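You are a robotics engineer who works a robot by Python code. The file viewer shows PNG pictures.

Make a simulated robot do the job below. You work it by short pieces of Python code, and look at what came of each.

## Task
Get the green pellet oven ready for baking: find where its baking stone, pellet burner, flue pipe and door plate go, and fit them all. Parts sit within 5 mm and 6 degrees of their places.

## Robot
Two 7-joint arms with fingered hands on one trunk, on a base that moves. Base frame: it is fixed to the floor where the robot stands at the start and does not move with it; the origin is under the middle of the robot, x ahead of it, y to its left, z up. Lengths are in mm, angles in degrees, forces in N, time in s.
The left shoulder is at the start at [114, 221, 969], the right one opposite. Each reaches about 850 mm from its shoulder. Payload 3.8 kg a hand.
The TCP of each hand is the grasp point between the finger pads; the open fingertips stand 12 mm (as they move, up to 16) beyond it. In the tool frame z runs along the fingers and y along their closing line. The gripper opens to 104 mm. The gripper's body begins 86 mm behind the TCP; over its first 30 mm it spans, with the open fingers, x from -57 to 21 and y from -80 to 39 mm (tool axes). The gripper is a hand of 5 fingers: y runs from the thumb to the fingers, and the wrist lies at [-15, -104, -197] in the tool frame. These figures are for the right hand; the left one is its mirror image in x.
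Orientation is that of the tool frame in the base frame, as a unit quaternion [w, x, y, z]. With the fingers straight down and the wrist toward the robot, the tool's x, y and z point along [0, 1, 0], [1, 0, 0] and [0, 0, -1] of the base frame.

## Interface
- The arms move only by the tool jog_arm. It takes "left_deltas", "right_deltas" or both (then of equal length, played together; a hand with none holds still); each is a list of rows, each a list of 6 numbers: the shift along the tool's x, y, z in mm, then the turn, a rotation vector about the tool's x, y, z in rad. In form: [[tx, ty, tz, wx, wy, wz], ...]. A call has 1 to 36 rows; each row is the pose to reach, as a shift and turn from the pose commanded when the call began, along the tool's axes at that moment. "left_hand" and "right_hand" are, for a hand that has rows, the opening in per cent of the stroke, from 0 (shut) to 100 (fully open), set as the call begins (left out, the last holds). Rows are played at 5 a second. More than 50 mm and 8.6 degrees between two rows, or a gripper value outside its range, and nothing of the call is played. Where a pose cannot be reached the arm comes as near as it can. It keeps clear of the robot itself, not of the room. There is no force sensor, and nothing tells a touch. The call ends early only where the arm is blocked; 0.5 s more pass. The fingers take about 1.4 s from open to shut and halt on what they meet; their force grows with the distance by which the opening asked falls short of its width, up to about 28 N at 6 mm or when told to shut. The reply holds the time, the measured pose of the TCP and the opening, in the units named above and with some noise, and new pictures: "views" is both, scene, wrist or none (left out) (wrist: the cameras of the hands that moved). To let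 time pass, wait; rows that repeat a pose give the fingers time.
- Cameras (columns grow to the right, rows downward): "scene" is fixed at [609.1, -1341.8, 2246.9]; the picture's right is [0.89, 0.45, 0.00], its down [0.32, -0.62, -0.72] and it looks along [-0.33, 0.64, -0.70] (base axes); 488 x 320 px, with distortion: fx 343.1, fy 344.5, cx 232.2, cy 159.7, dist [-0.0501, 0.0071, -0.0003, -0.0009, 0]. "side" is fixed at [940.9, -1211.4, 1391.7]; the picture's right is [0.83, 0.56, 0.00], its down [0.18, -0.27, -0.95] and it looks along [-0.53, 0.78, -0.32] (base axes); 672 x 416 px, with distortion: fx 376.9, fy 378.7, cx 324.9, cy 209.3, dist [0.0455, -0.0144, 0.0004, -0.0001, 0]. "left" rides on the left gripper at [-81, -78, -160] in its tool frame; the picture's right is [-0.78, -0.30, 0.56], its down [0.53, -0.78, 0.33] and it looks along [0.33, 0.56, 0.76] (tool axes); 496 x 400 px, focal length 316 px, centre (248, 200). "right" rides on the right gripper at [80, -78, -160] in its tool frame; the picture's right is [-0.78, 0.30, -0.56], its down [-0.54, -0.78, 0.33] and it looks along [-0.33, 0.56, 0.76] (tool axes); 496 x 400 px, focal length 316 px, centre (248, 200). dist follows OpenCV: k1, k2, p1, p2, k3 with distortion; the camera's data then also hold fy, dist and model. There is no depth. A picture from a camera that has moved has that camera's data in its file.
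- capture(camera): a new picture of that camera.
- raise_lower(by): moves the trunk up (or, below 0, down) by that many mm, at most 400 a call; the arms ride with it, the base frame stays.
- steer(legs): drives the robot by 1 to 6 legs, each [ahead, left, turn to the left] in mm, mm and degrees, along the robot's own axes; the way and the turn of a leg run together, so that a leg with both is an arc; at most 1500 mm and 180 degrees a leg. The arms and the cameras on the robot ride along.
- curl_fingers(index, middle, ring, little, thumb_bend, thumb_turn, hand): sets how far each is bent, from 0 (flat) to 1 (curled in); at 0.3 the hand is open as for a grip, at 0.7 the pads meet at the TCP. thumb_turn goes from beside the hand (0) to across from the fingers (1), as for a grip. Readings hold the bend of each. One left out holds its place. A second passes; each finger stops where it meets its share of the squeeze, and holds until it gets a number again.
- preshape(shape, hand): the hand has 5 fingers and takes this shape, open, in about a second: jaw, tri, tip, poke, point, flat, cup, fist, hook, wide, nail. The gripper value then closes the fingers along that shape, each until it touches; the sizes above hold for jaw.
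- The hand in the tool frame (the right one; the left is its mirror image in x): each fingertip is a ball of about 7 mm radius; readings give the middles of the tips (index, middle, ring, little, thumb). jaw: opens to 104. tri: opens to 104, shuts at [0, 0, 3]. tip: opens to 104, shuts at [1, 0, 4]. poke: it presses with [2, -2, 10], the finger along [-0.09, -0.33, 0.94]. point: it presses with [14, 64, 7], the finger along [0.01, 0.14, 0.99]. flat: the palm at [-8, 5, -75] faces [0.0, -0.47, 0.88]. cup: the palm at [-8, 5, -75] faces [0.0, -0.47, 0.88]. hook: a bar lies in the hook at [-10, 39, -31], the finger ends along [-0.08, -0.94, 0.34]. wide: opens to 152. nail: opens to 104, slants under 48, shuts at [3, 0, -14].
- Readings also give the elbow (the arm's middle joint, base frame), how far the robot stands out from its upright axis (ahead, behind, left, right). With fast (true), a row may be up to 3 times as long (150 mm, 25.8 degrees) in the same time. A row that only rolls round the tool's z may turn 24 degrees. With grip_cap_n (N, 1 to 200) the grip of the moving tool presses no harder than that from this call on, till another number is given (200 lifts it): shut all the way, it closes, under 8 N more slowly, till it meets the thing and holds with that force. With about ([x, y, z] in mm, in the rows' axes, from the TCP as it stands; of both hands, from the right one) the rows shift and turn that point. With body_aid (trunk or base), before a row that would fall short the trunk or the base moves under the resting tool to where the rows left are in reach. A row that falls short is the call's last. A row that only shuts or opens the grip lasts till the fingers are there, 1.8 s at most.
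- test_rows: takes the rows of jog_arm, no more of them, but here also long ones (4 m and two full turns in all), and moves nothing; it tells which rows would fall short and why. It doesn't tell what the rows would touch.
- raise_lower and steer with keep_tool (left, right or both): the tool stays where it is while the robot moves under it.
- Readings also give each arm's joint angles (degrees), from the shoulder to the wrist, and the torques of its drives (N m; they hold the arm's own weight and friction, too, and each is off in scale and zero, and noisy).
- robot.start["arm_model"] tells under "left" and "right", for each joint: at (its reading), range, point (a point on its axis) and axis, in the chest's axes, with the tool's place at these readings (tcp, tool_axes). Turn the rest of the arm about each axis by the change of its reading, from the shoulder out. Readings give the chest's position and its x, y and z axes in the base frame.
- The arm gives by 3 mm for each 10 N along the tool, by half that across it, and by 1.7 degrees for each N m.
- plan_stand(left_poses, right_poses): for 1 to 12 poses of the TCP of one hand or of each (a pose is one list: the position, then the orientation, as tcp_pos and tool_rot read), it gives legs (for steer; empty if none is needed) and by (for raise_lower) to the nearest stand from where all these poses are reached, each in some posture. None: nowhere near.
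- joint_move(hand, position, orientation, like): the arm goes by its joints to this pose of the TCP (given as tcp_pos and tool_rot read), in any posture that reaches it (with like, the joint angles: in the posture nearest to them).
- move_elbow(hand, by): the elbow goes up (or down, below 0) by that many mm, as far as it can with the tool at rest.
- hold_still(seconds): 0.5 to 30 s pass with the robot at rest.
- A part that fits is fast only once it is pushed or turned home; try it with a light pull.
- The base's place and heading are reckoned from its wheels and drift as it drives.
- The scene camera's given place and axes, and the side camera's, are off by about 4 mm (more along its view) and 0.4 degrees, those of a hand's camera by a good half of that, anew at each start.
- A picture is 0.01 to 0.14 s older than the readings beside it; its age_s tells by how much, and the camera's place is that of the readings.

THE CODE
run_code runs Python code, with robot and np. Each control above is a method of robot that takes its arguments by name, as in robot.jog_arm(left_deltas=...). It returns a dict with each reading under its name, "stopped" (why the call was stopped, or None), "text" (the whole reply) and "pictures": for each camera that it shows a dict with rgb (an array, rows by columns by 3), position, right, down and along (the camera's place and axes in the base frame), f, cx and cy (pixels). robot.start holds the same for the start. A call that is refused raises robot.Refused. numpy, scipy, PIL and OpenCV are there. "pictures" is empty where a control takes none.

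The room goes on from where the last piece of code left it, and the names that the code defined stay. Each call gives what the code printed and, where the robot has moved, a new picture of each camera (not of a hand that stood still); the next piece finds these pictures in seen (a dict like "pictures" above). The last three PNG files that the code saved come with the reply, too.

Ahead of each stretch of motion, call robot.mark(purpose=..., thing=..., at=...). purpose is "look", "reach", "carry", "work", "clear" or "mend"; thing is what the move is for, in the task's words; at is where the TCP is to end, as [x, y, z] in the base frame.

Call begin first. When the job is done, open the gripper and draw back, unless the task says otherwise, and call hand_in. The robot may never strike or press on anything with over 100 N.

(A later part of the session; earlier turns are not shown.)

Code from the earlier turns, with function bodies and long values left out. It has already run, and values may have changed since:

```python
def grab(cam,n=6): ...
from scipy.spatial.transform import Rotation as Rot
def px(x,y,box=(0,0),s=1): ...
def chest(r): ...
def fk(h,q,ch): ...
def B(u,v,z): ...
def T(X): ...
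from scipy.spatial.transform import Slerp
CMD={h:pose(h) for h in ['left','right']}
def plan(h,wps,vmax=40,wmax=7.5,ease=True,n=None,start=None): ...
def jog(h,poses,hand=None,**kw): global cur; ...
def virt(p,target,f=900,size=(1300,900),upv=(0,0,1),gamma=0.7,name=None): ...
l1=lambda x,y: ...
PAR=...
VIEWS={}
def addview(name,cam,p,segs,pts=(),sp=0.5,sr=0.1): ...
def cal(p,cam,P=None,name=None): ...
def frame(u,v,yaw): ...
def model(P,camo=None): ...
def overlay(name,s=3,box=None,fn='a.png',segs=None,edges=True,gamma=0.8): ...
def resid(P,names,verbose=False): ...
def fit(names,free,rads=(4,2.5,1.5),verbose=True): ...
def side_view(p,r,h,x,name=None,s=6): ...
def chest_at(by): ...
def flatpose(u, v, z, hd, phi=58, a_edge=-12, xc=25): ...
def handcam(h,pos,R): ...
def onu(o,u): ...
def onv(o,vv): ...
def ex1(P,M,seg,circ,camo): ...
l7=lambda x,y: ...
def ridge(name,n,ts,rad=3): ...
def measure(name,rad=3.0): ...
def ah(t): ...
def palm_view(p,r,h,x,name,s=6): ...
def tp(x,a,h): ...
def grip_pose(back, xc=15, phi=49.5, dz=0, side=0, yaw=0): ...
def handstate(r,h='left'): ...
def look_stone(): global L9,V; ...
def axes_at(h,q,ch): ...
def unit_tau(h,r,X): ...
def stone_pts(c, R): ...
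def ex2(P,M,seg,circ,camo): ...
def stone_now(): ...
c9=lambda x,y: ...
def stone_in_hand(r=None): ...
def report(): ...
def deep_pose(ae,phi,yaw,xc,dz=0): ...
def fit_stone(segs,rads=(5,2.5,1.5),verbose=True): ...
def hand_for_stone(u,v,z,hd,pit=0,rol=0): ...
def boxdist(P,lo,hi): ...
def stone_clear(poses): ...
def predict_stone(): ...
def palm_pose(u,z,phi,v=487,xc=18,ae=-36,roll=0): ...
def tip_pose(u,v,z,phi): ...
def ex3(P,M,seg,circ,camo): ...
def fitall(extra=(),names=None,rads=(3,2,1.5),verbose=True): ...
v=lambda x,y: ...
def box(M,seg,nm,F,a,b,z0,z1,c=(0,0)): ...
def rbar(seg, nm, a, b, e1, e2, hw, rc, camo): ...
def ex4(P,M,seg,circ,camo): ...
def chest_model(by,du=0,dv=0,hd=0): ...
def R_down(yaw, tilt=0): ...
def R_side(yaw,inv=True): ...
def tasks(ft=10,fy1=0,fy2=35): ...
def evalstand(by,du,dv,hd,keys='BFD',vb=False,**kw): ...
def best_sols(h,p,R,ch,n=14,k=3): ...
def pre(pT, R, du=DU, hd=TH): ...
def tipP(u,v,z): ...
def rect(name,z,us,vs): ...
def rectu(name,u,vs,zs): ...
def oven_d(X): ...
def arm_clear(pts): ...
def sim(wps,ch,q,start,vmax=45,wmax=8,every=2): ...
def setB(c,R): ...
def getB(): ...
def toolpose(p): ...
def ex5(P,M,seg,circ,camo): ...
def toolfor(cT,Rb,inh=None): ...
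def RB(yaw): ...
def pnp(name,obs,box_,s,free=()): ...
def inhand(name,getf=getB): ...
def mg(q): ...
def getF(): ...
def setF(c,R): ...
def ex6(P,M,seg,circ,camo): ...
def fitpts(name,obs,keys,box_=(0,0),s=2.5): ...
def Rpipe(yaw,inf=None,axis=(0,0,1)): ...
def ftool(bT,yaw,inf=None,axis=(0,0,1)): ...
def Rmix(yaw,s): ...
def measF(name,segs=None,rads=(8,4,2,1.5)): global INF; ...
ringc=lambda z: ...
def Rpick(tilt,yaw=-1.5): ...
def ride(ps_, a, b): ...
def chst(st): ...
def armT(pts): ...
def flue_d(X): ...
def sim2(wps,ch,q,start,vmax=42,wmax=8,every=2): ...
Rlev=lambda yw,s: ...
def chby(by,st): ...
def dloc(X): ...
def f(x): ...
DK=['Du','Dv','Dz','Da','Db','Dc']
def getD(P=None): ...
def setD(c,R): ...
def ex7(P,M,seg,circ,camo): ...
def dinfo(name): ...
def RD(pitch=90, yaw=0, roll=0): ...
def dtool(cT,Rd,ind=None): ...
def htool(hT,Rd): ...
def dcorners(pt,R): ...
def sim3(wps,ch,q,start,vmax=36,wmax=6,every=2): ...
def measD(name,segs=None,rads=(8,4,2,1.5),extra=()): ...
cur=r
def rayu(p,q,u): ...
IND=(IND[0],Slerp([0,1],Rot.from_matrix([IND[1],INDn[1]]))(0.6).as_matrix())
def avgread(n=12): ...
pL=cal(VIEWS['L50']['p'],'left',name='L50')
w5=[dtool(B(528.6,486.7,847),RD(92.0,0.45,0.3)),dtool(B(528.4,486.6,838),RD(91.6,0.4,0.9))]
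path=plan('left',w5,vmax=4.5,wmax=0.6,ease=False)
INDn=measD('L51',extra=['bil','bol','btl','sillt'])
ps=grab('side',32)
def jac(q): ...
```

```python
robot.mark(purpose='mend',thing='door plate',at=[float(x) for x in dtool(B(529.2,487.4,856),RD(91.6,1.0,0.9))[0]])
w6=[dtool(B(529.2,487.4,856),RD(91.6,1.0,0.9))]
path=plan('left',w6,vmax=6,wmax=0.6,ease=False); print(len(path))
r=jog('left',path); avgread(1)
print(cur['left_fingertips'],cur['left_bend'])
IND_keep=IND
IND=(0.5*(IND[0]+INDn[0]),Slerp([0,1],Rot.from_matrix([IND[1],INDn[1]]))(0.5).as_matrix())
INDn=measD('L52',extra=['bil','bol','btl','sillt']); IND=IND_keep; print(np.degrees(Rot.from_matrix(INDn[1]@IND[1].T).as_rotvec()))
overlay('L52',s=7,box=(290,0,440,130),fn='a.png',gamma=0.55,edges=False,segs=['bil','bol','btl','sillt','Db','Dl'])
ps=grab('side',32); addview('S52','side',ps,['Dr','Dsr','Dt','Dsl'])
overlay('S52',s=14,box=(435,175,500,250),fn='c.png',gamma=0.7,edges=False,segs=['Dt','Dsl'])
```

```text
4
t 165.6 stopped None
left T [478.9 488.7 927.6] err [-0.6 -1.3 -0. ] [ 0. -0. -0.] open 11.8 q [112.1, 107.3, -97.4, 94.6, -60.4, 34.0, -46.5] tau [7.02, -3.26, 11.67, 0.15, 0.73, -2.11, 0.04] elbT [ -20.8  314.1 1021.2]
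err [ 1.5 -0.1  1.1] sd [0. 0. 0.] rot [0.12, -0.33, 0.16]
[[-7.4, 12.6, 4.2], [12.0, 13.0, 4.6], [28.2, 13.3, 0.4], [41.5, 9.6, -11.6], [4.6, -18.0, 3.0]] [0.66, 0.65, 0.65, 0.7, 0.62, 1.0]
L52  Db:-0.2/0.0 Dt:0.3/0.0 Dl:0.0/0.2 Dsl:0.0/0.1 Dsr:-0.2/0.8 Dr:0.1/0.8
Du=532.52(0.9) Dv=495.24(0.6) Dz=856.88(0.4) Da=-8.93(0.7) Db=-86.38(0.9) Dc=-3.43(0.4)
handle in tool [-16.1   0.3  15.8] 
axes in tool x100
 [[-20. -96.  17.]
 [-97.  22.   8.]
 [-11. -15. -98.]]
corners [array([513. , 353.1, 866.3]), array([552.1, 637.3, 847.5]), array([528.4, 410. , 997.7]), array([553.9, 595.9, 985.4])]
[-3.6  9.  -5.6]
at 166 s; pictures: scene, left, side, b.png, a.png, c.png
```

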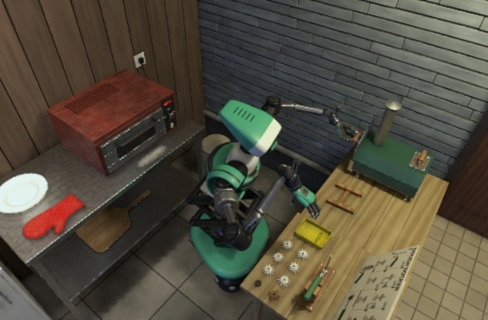

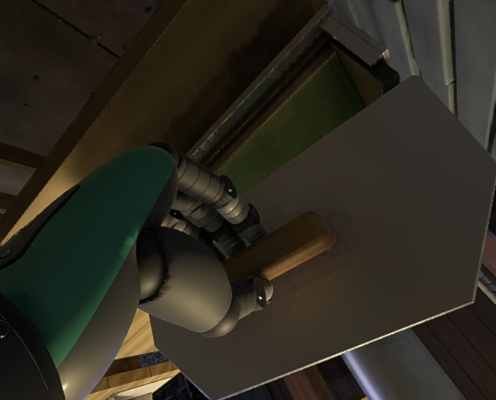

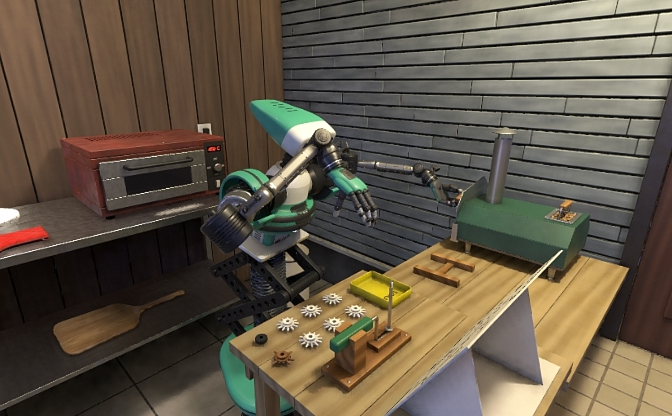

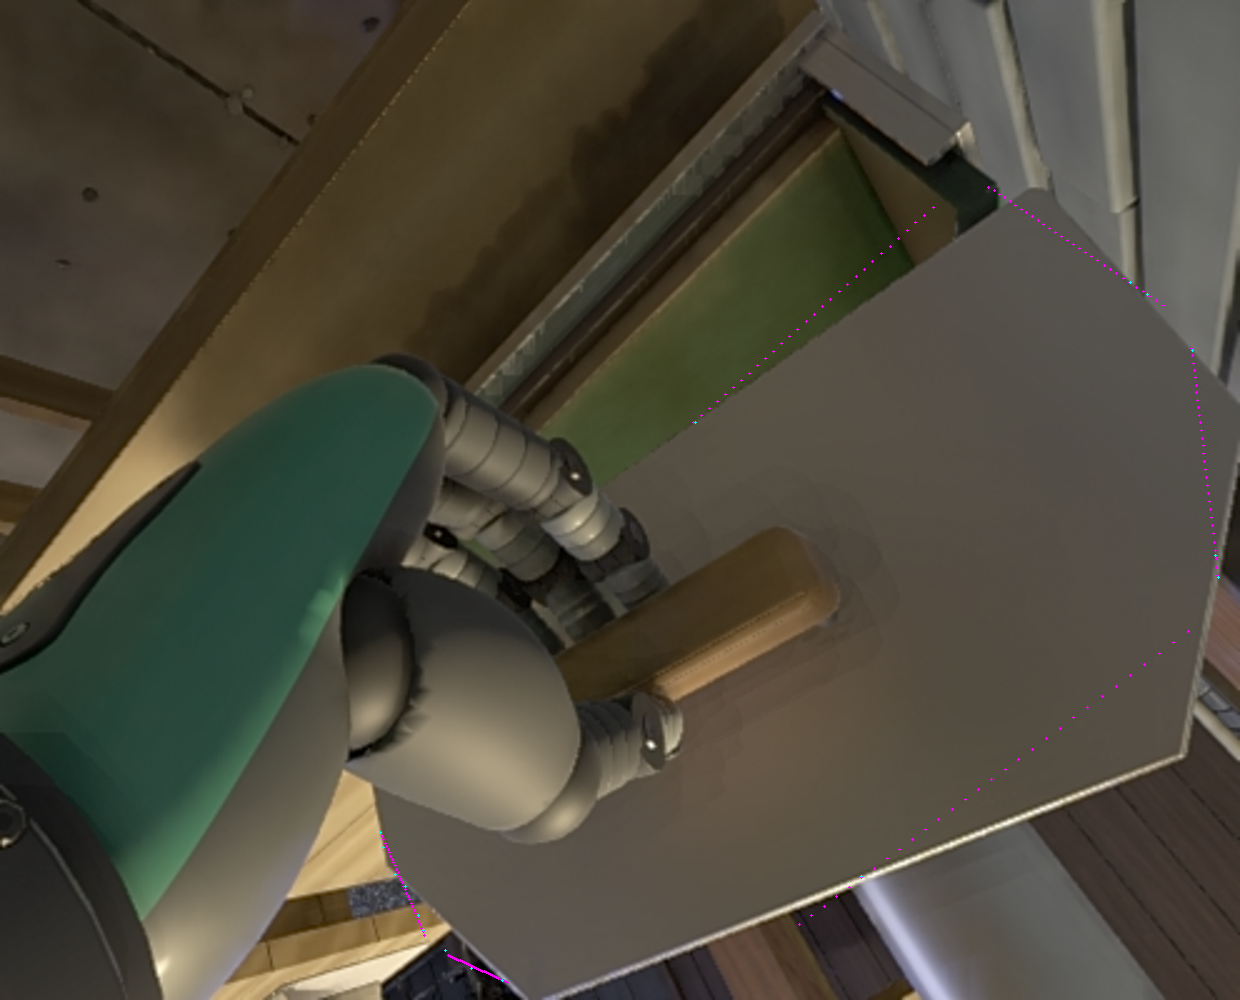

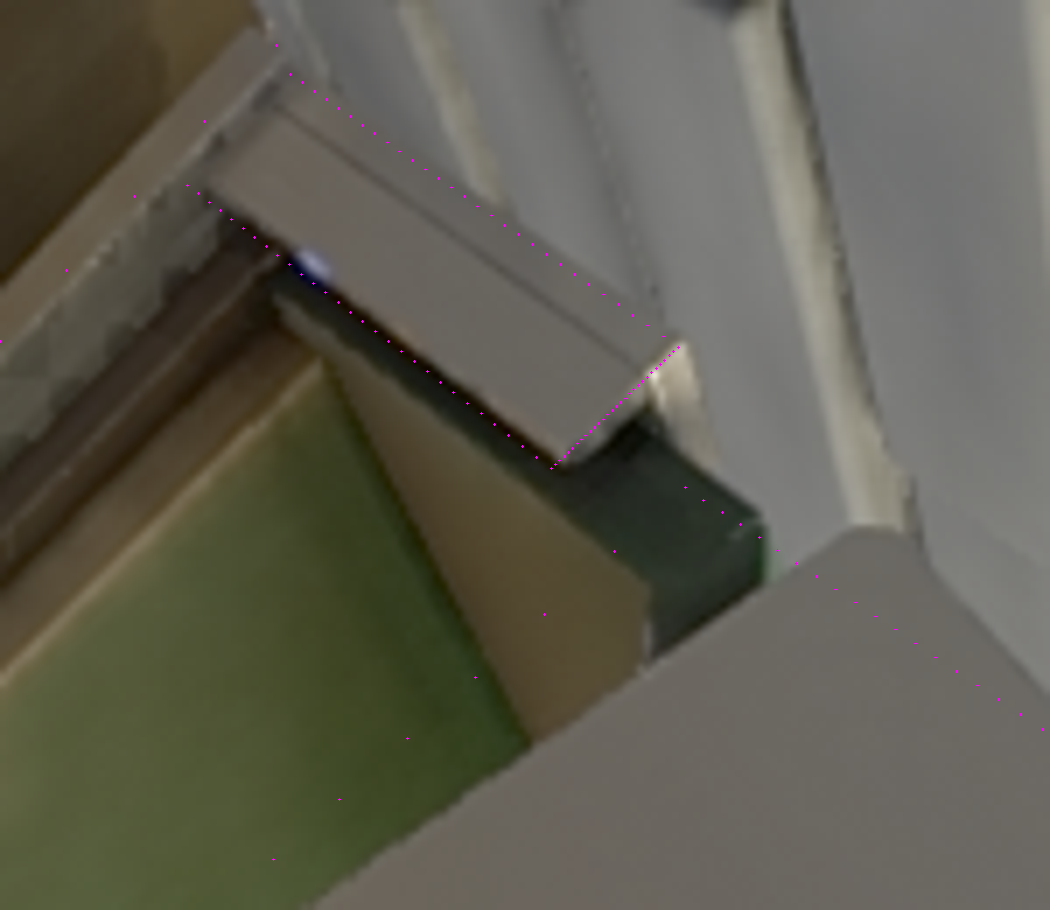

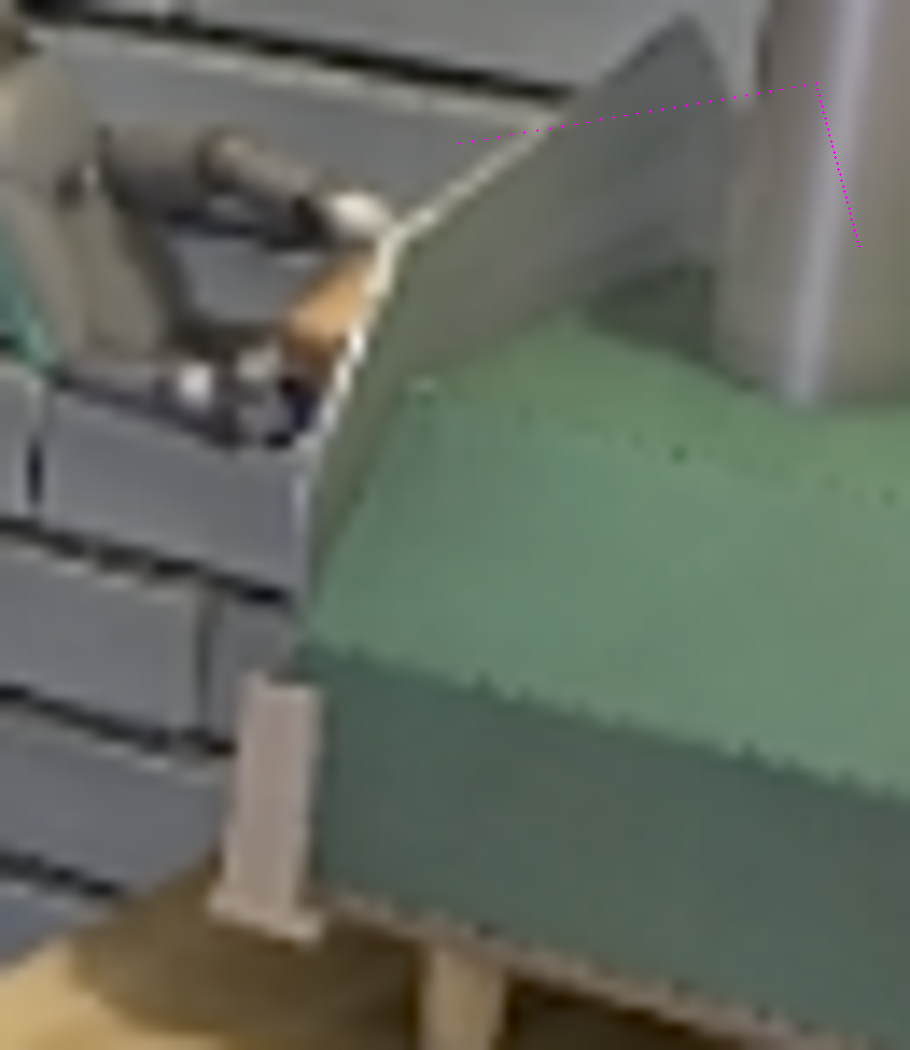

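```python
setD(B(528,492,858),RD(91,0,7))
fitpts('L52',{'Db':[(625,470),(800,347),(950,240),(1005,203)],'Dl':[(1060,205),(1150,300),(1230,393)],'Dsl':[(1237,470),(1220,570),(1192,735)],'Dt':[(1170,762),(1000,825),(860,878),(700,940),(560,992)],'Dsr':[(392,870),(450,930),(500,978)],'Dr':[(377,800),(383,840)]},DK)
fit(['L52'],DK,rads=(2.5,1.5)); dinfo('L52')
overlay('L52',s=2.5,fn='b.png',gamma=0.7)
overlay('S52',s=14,box=(435,175,500,250),fn='c.png',gamma=0.7,edges=False,segs=['Dt','Dsl','Dsr','Dr','bor','btr'])
c,R=getD(); p1_,R1_=CMD['left']; INDn=(R1_.T@(c-p1_),R1_.T@R); print(np.degrees(Rot.from_matrix(INDn[1]@IND[1].T).as_rotvec()))
```

```text
{'Du': np.float64(525.81), 'Dv': np.float64(496.54), 'Dz': np.float64(856.92), 'Da': np.float64(8.01), 'Db': np.float64(-90.48), 'Dc': np.float64(-7.28)} [-0.2 -0.3 -0.8 -0.3  1.2  0.   1.3 -0.1 -0.8 -1.9  0.4 -0.4 -0.7 -0.4 -1.  -0.1  0.8  0.5 -0.8 -0.3]
L52  Db:0.0/0.2 Dt:0.0/0.1 Dl:-0.0/0.2 Dsl:0.1/0.1 Dsr:0.1/0.4 Dr:0.0/0.3
Du=524.64(0.4) Dv=496.07(0.1) Dz=857.84(0.1) Da=7.41(0.2) Db=-88.24(0.6) Dc=-7.24(0.1)
handle in tool [ 5.4 -3.   5.8] 
axes in tool x100
 [[   2.  -99.   15.]
 [-100.   -3.   -3.]
 [   3.  -15.  -99.]]
corners [array([524.6, 354.3, 834.5]), array([524.7, 637.9, 881.2]), array([528.3, 381.3, 975.9]), array([ 528.3,  566.9, 1006.5])]
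[-3.4  2.1  8.1]
at 166 s; pictures: b.png, c.png
```

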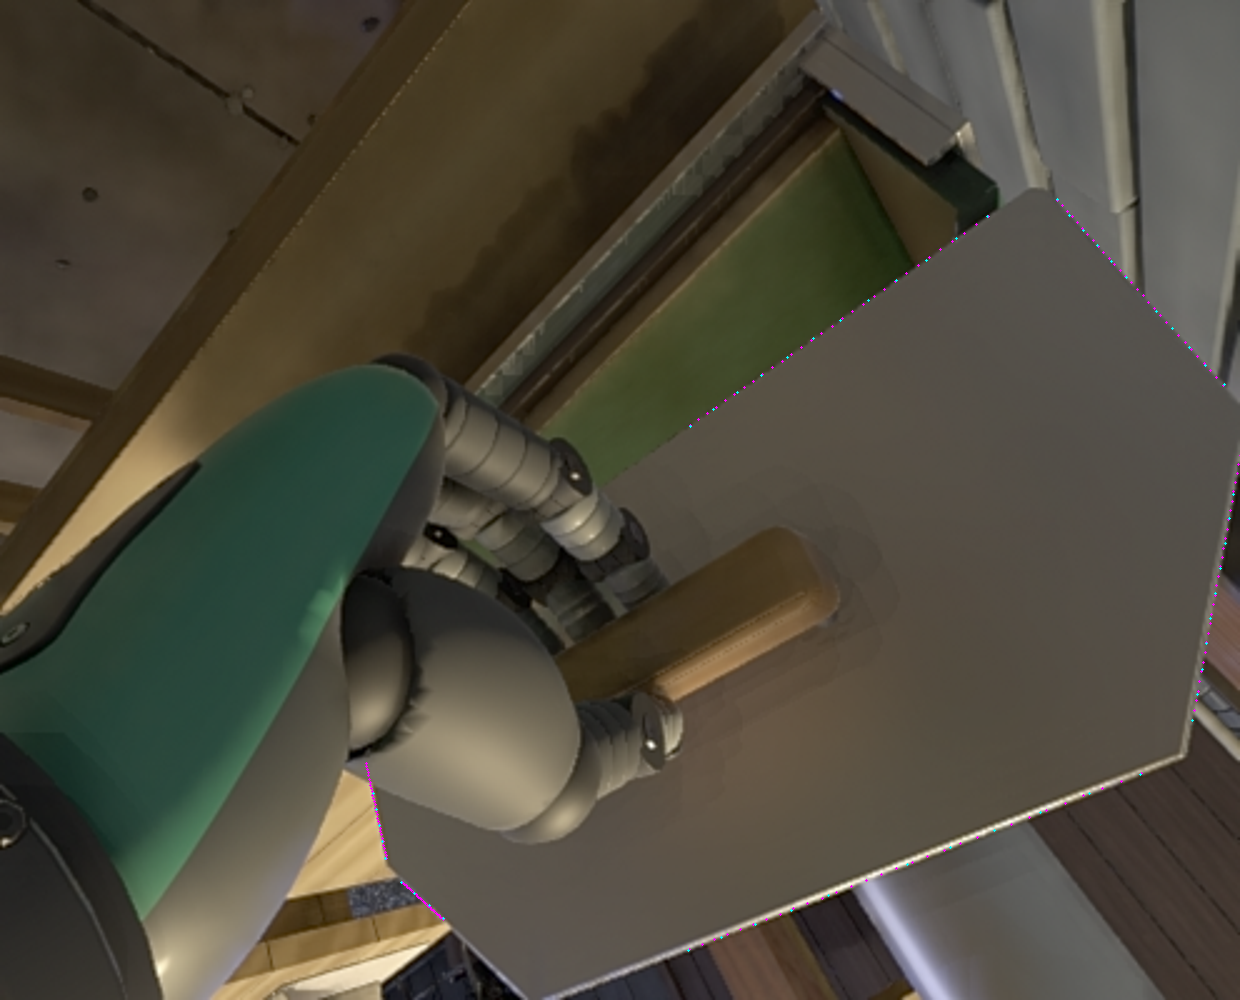

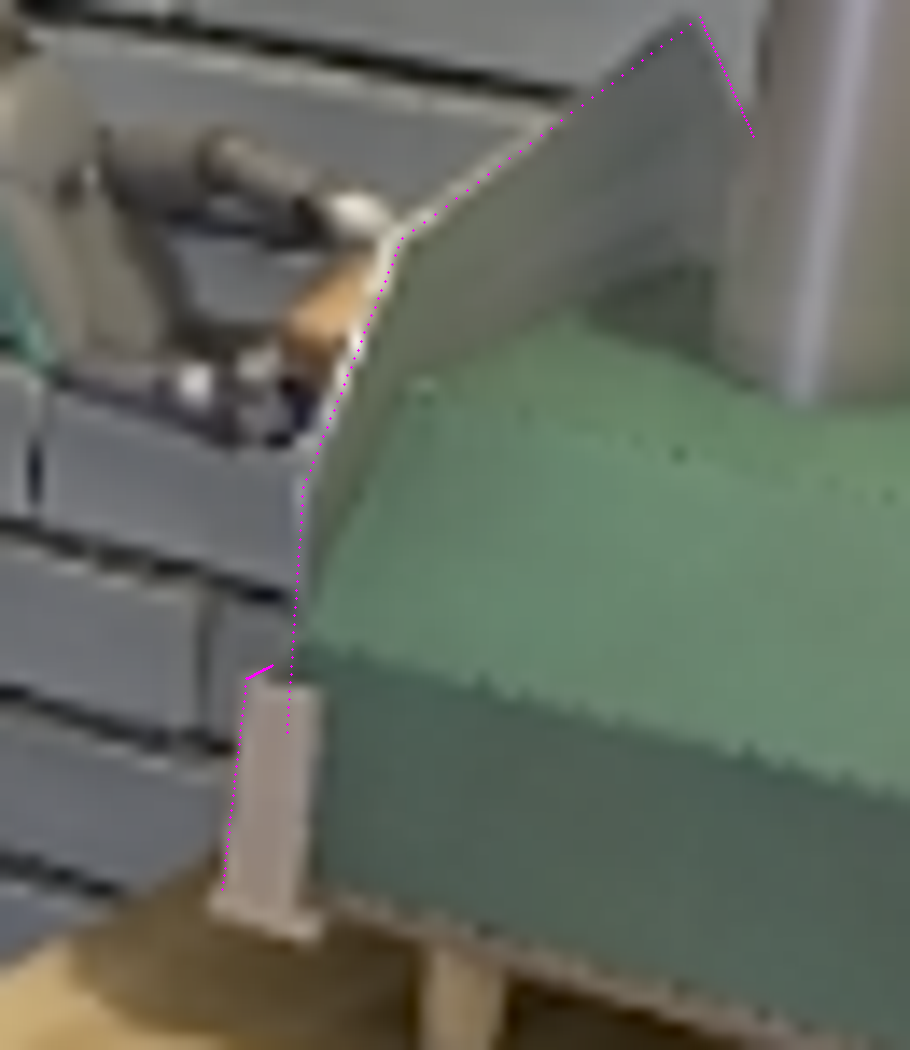

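```python
def doorplane():
    c,R=getD(); y=T(R[:,1]); return T(c),np.degrees(np.arctan2(y[2],y[1]))
def inplane(v,z,roll,du=0.0,base=None):
    c,r0=doorplane(); p,R=base or CMD['left']
    Q=Rot.from_rotvec(B(1,0,0)*np.radians(roll-r0)).as_matrix()
    return B(c[0]+du,v,z)+Q@(p-B(*c)),Q@R
def look(name,side=True):
    global INDm
    pl=grab('left',16); addview(name,'left',pl,VIEWS['L44']['segs'])
    p1_,R1_=CMD['left']; best=None
    for dr in (0,-2,2,-4,4,-6,6):
        Q=Rot.from_rotvec(np.array([0,0,np.radians(dr)])).as_matrix()
        setD(p1_+R1_@Q@INDm[0],R1_@Q@INDm[1])
        try: fit([name],DK,rads=(6,3,1.5),verbose=False)
        except Exception as e: continue
        n=sum(len(m[1]) for m in VIEWS[name]['meas']); rr=resid(PAR,[name]); sc=np.sum(np.abs(rr)<1.0)
        if best is None or sc>best[0]: best=(sc,n,{k:PAR[k] for k in PAR if k in DK})
    PAR.update(best[2]); fit([name],DK,rads=(1.5,)); dinfo(name); print('score',best[:2],'plane',doorplane())
    c,R=getD(); INDm=(R1_.T@(c-p1_),R1_.T@R)
    overlay(name,s=2.5,fn='b.png',gamma=0.7)
    overlay(name,s=7,box=(290,0,440,130),fn='a.png',gamma=0.55,edges=False,segs=['bil','bol','btl','sillt','Db','Dl'])
    if side:
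        ps=grab('side',32); addview('S'+name[1:],'side',ps,['Dr'])
        overlay('S'+name[1:],s=14,box=(435,175,500,250),fn='c.png',gamma=0.7,edges=False,segs=['Dt','Dsl'])
INDm=INDn
print(doorplane())
w7=[inplane(487.3,852,4.4)]
print(T(w7[0][0]))
robot.mark(purpose='carry',thing='door plate',at=[float(x) for x in B(480,488,864)])
path=plan('left',w7,vmax=3,wmax=1.3,ease=False); print(len(path))
r=jog('left',path); avgread(1); print(cur['left_fingertips'])
look('L53')
```

```text
(array([524.6, 496.1, 857.8]), np.float64(9.36324558310186))
[479.4 487.4 922. ]
4
t 166.8 stopped None
left T [478.5 486.8 923.4] err [-0.9 -0.5  1.4] [0.3 0.1 0.4] open 11.8 q [112.3, 107.1, -98.2, 93.8, -56.5, 35.4, -46.1] tau [6.7, -3.33, 11.54, 1.1, 1.29, -1.6, -0.09] elbT [ -18.3  316.4 1021.1]
err [ 0.2 -0.7  1.5] sd [0. 0. 0.] rot [0.47, -0.27, 0.43]
[[-4.3, 13.1, 5.2], [11.7, 13.2, 4.1], [28.0, 12.8, -0.4], [41.7, 8.0, -12.8], [3.3, -17.5, 3.7]]
L53  Db:0.1/0.2 Dt:-0.0/0.1 Dl:-0.2/0.6 Dsl:0.2/0.3 Dsr:-0.3/0.5 Dr:0.1/0.2
Du=521.07(0.4) Dv=485.48(0.1) Dz=850.74(0.1) Da=2.81(0.2) Db=-87.31(0.5) Dc=-1.20(0.1)
handle in tool [ 4.9 -2.4  4.9] 
axes in tool x100
 [[  -2.  -99.   16.]
 [-100.    1.   -5.]
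 [   5.  -16.  -99.]]
corners [array([523.5, 341.9, 844.3]), array([518.6, 629. , 857.2]), array([529. , 385.6, 981.4]), array([525.8, 573.4, 989.9])]
score (np.int64(53), 58) plane (array([521.1, 485.5, 850.7]), np.float64(2.589795434296481))
at 167 s; pictures: scene, left, side, b.png, a.png, c.png
```

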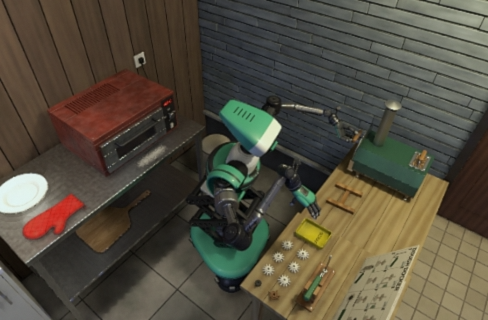

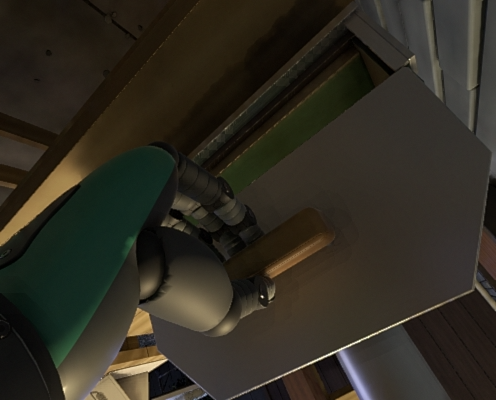

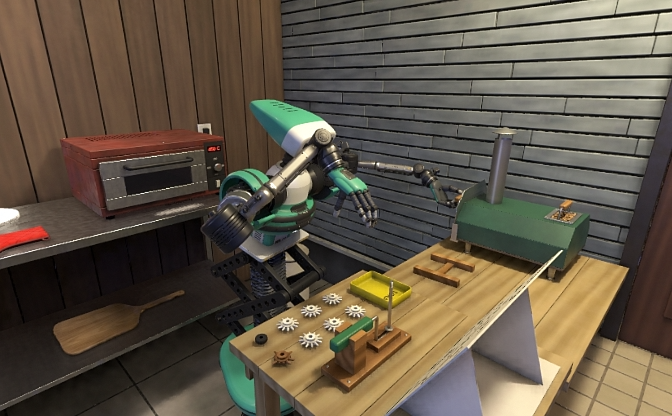

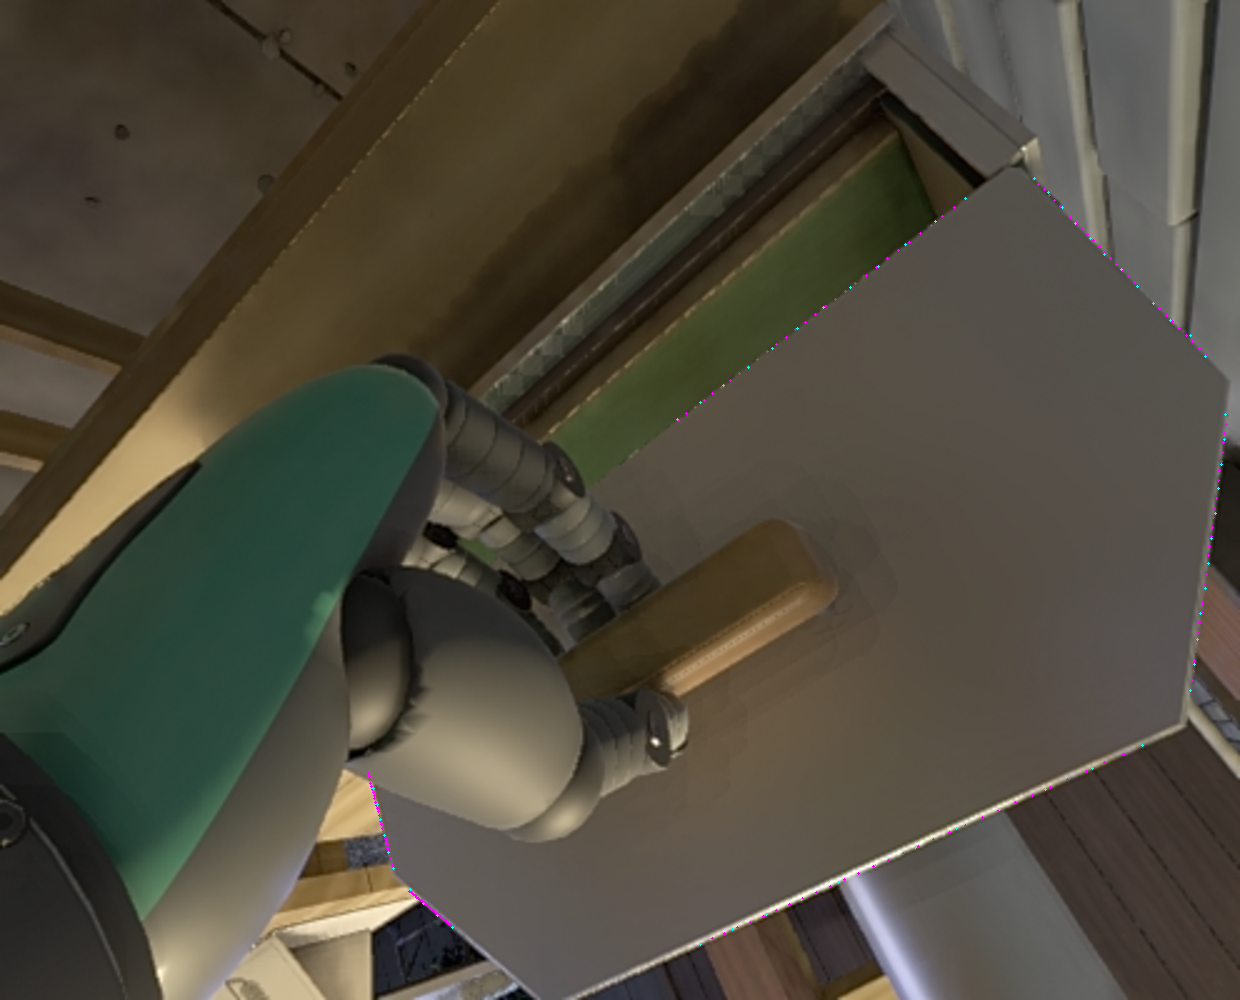

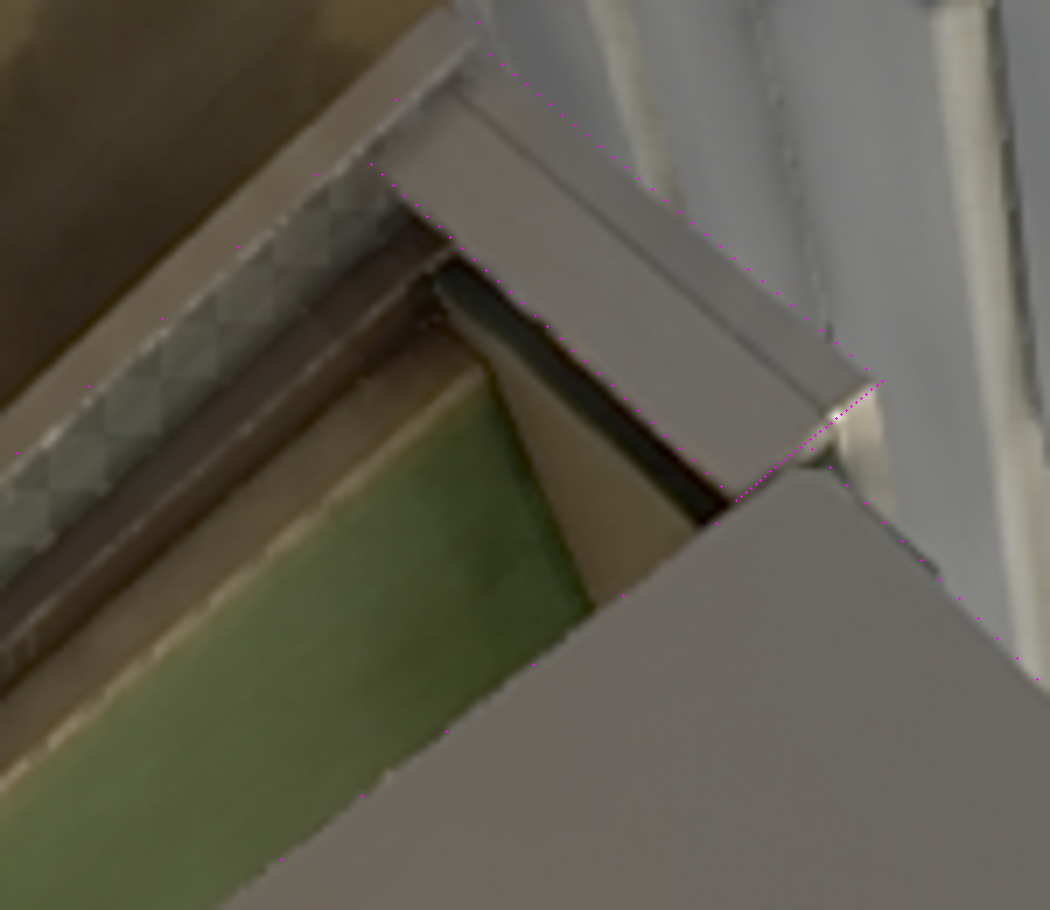

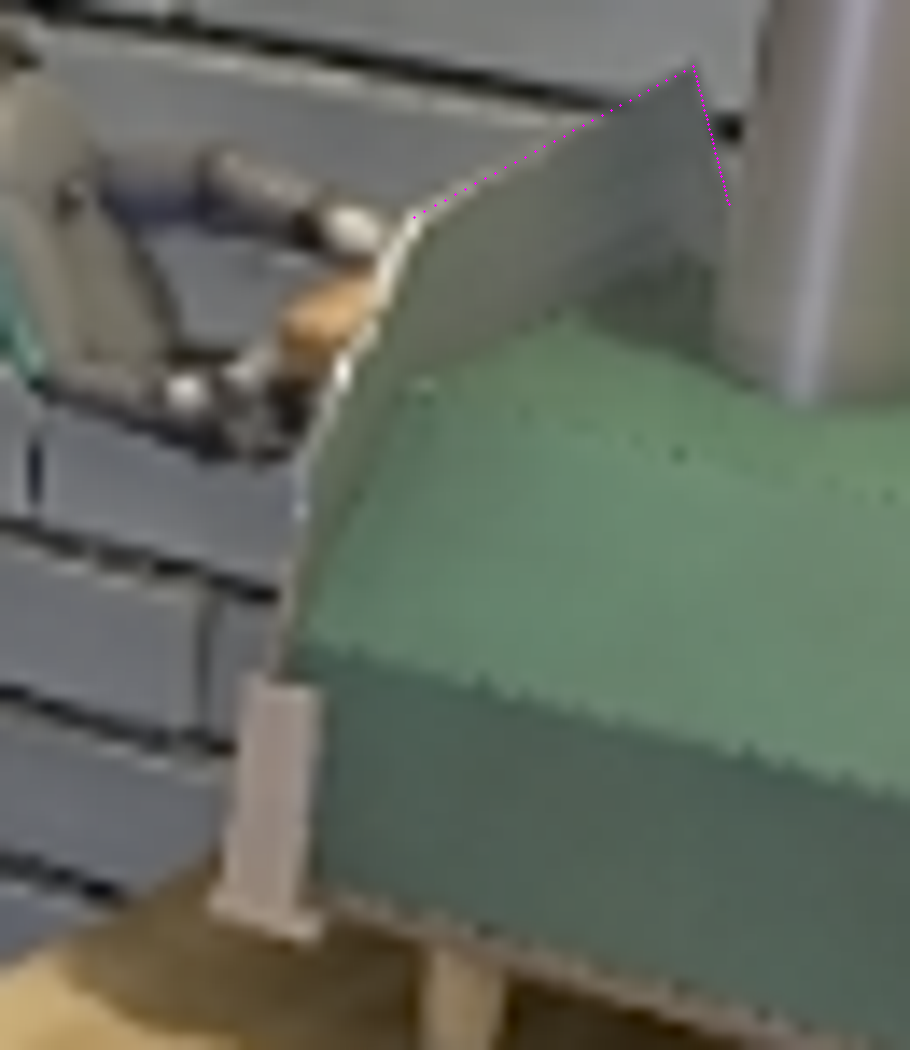

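```python
w8=[dtool(B(527.6,486.0,853),RD(92,-0.4,3.1),INDm)]
print(T(w8[0][0]),T(CMD['left'][0]),np.degrees(T(Rot.from_matrix(w8[0][1]@CMD['left'][1].T).as_rotvec())))
path=plan('left',w8,vmax=3,wmax=1.7,ease=False); print(len(path))
r=jog('left',path); avgread(1); print(cur['left_fingertips'])
look('L54')
```

```text
[480.4 488.5 920.7] [479.4 487.4 922. ] [ 0.5 -4.6 -1.6]
3
t 168.2 stopped None
left T [479.3 488.1 922.3] err [-1.1 -0.4  1.6] [0.4 0.1 0.1] open 11.9 q [116.5, 107.3, -103.8, 92.1, -47.3, 33.0, -57.5] tau [7.36, -6.27, 11.97, 0.97, 1.31, -1.6, 0.02] elbT [ -18.2  315.9 1012.4]
err [-0.   0.2  2. ] sd [0. 0. 0.] rot [0.44, 0.09, 0.25]
[[-4.3, 13.1, 5.2], [11.7, 13.2, 4.1], [28.2, 12.6, 0.9], [41.7, 8.0, -12.8], [2.2, -18.0, 2.8]]
L54  Db:0.0/0.2 Dt:0.0/0.1 Dl:-0.1/0.2 Dsl:0.0/0.3 Dsr:-0.2/0.5 Dr:0.0/0.2
Du=524.43(0.4) Dv=486.14(0.1) Dz=852.04(0.1) Da=1.13(0.2) Db=-89.20(0.6) Dc=-1.59(0.1)
handle in tool [ 4.  -2.8  5.5] 
axes in tool x100
 [[  -4.  -98.   20.]
 [-100.    3.   -6.]
 [   5.  -21.  -98.]]
corners [array([523.7, 342.5, 847.7]), array([525.2, 629.8, 856.4]), array([525.8, 388.1, 984.3]), array([526.8, 576. , 990. ])]
score (np.int64(55), 58) plane (array([524.4, 486.1, 852. ]), np.float64(1.737880861852315))
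at 168 s; pictures: scene, left, side, b.png, a.png, c.png
```

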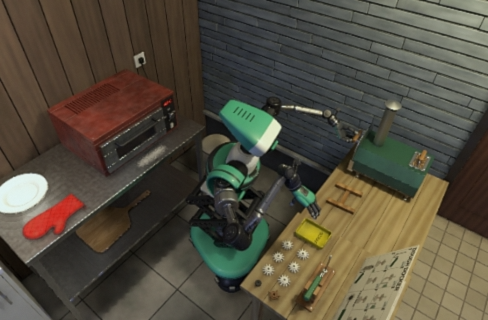

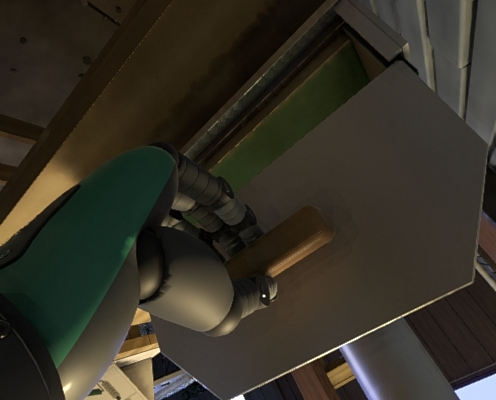

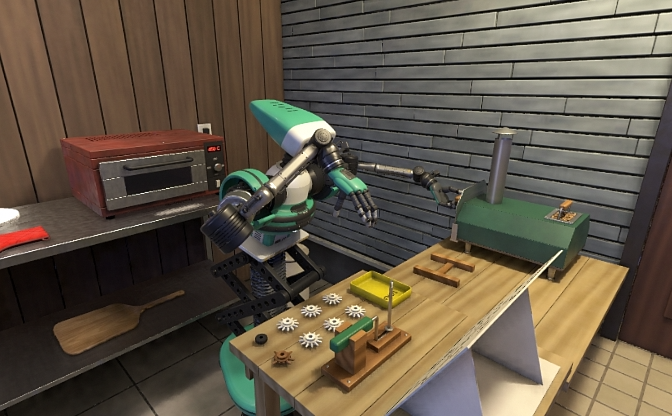

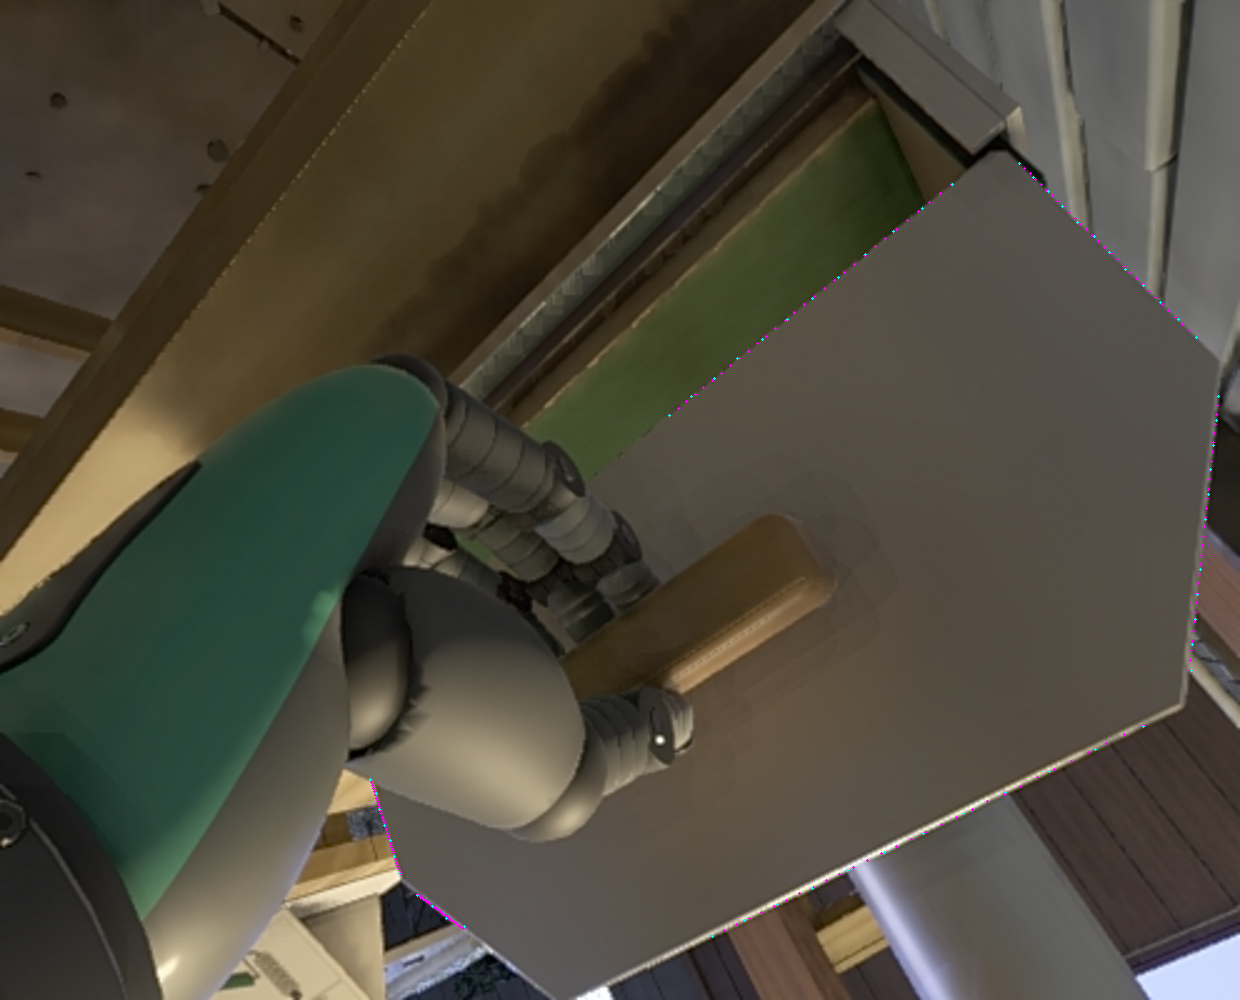

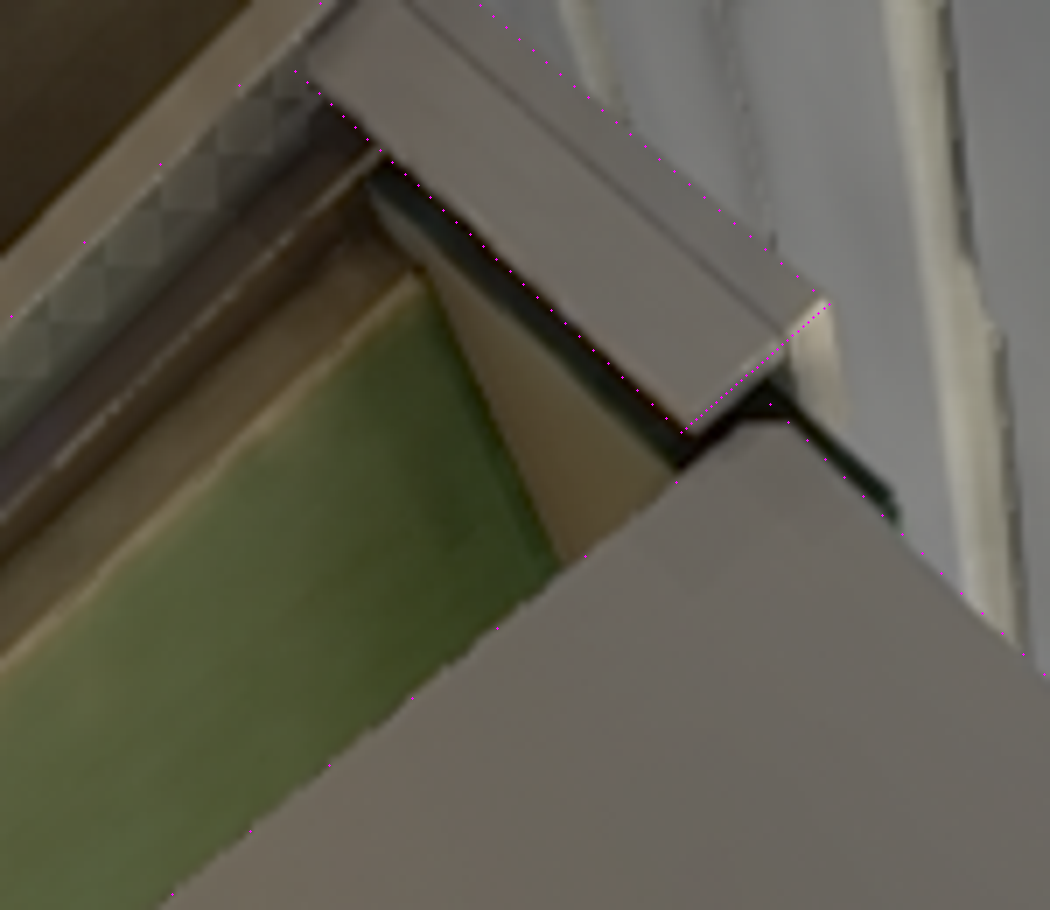

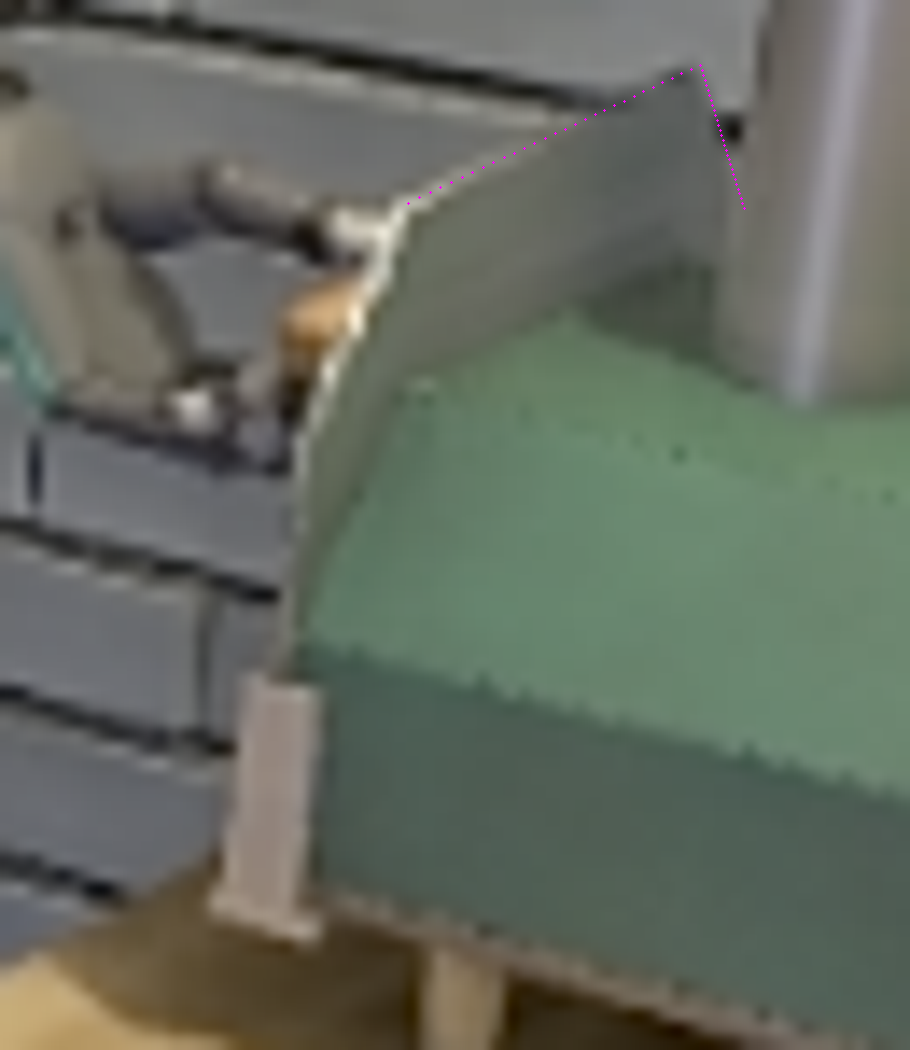

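```python
w9=[inplane(486.3,843,1.5,0.0),inplane(486.3,830,0.8,-0.8)]
path=plan('left',w9,vmax=5,wmax=1.3,ease=False); print(len(path))
r=jog('left',path); avgread(1); print(cur['left_fingertips'])
look('L55')
```

```text
5
t 169.6 stopped None
left T [478.4 490.8 900.5] err [-1.2  1.   1.9] [0.2 0.1 0.1] open 12.0 q [117.7, 106.9, -108.2, 90.7, -42.1, 31.6, -62.7] tau [7.17, -8.23, 10.44, 2.71, 1.41, -0.15, -0.11] elbT [ -20.4  316.5 1008.9]
err [-0.3  1.8  2.3] sd [0. 0. 0.] rot [0.35, -0.11, 0.34]
[[-4.3, 13.1, 5.2], [11.7, 13.2, 4.1], [28.1, 11.5, 0.4], [41.7, 8.0, -12.8], [-1.2, -18.1, 3.0]]
L55  Db:0.0/0.2 Dt:-0.0/0.2 Dl:-0.1/0.4 Dsl:0.1/0.3 Dsr:0.0/1.0 Dr:-0.0/0.6
Du=524.26(0.4) Dv=485.96(0.1) Dz=830.75(0.1) Da=-1.62(0.2) Db=-89.83(0.6) Dc=1.96(0.1)
handle in tool [ 2.4 -2.7  5.5] 
axes in tool x100
 [[-10. -98.  19.]
 [-99.   8.  -8.]
 [  6. -20. -98.]]
corners [array([524.8, 342.3, 836.5]), array([523.7, 629.6, 825. ]), array([525. , 397.4, 969.6]), array([524.3, 585.3, 962.1])]
score (np.int64(49), 55) plane (array([524.3, 486. , 830.8]), np.float64(-2.28118828534187))
at 170 s; pictures: scene, left, side, b.png, a.png, c.png
```

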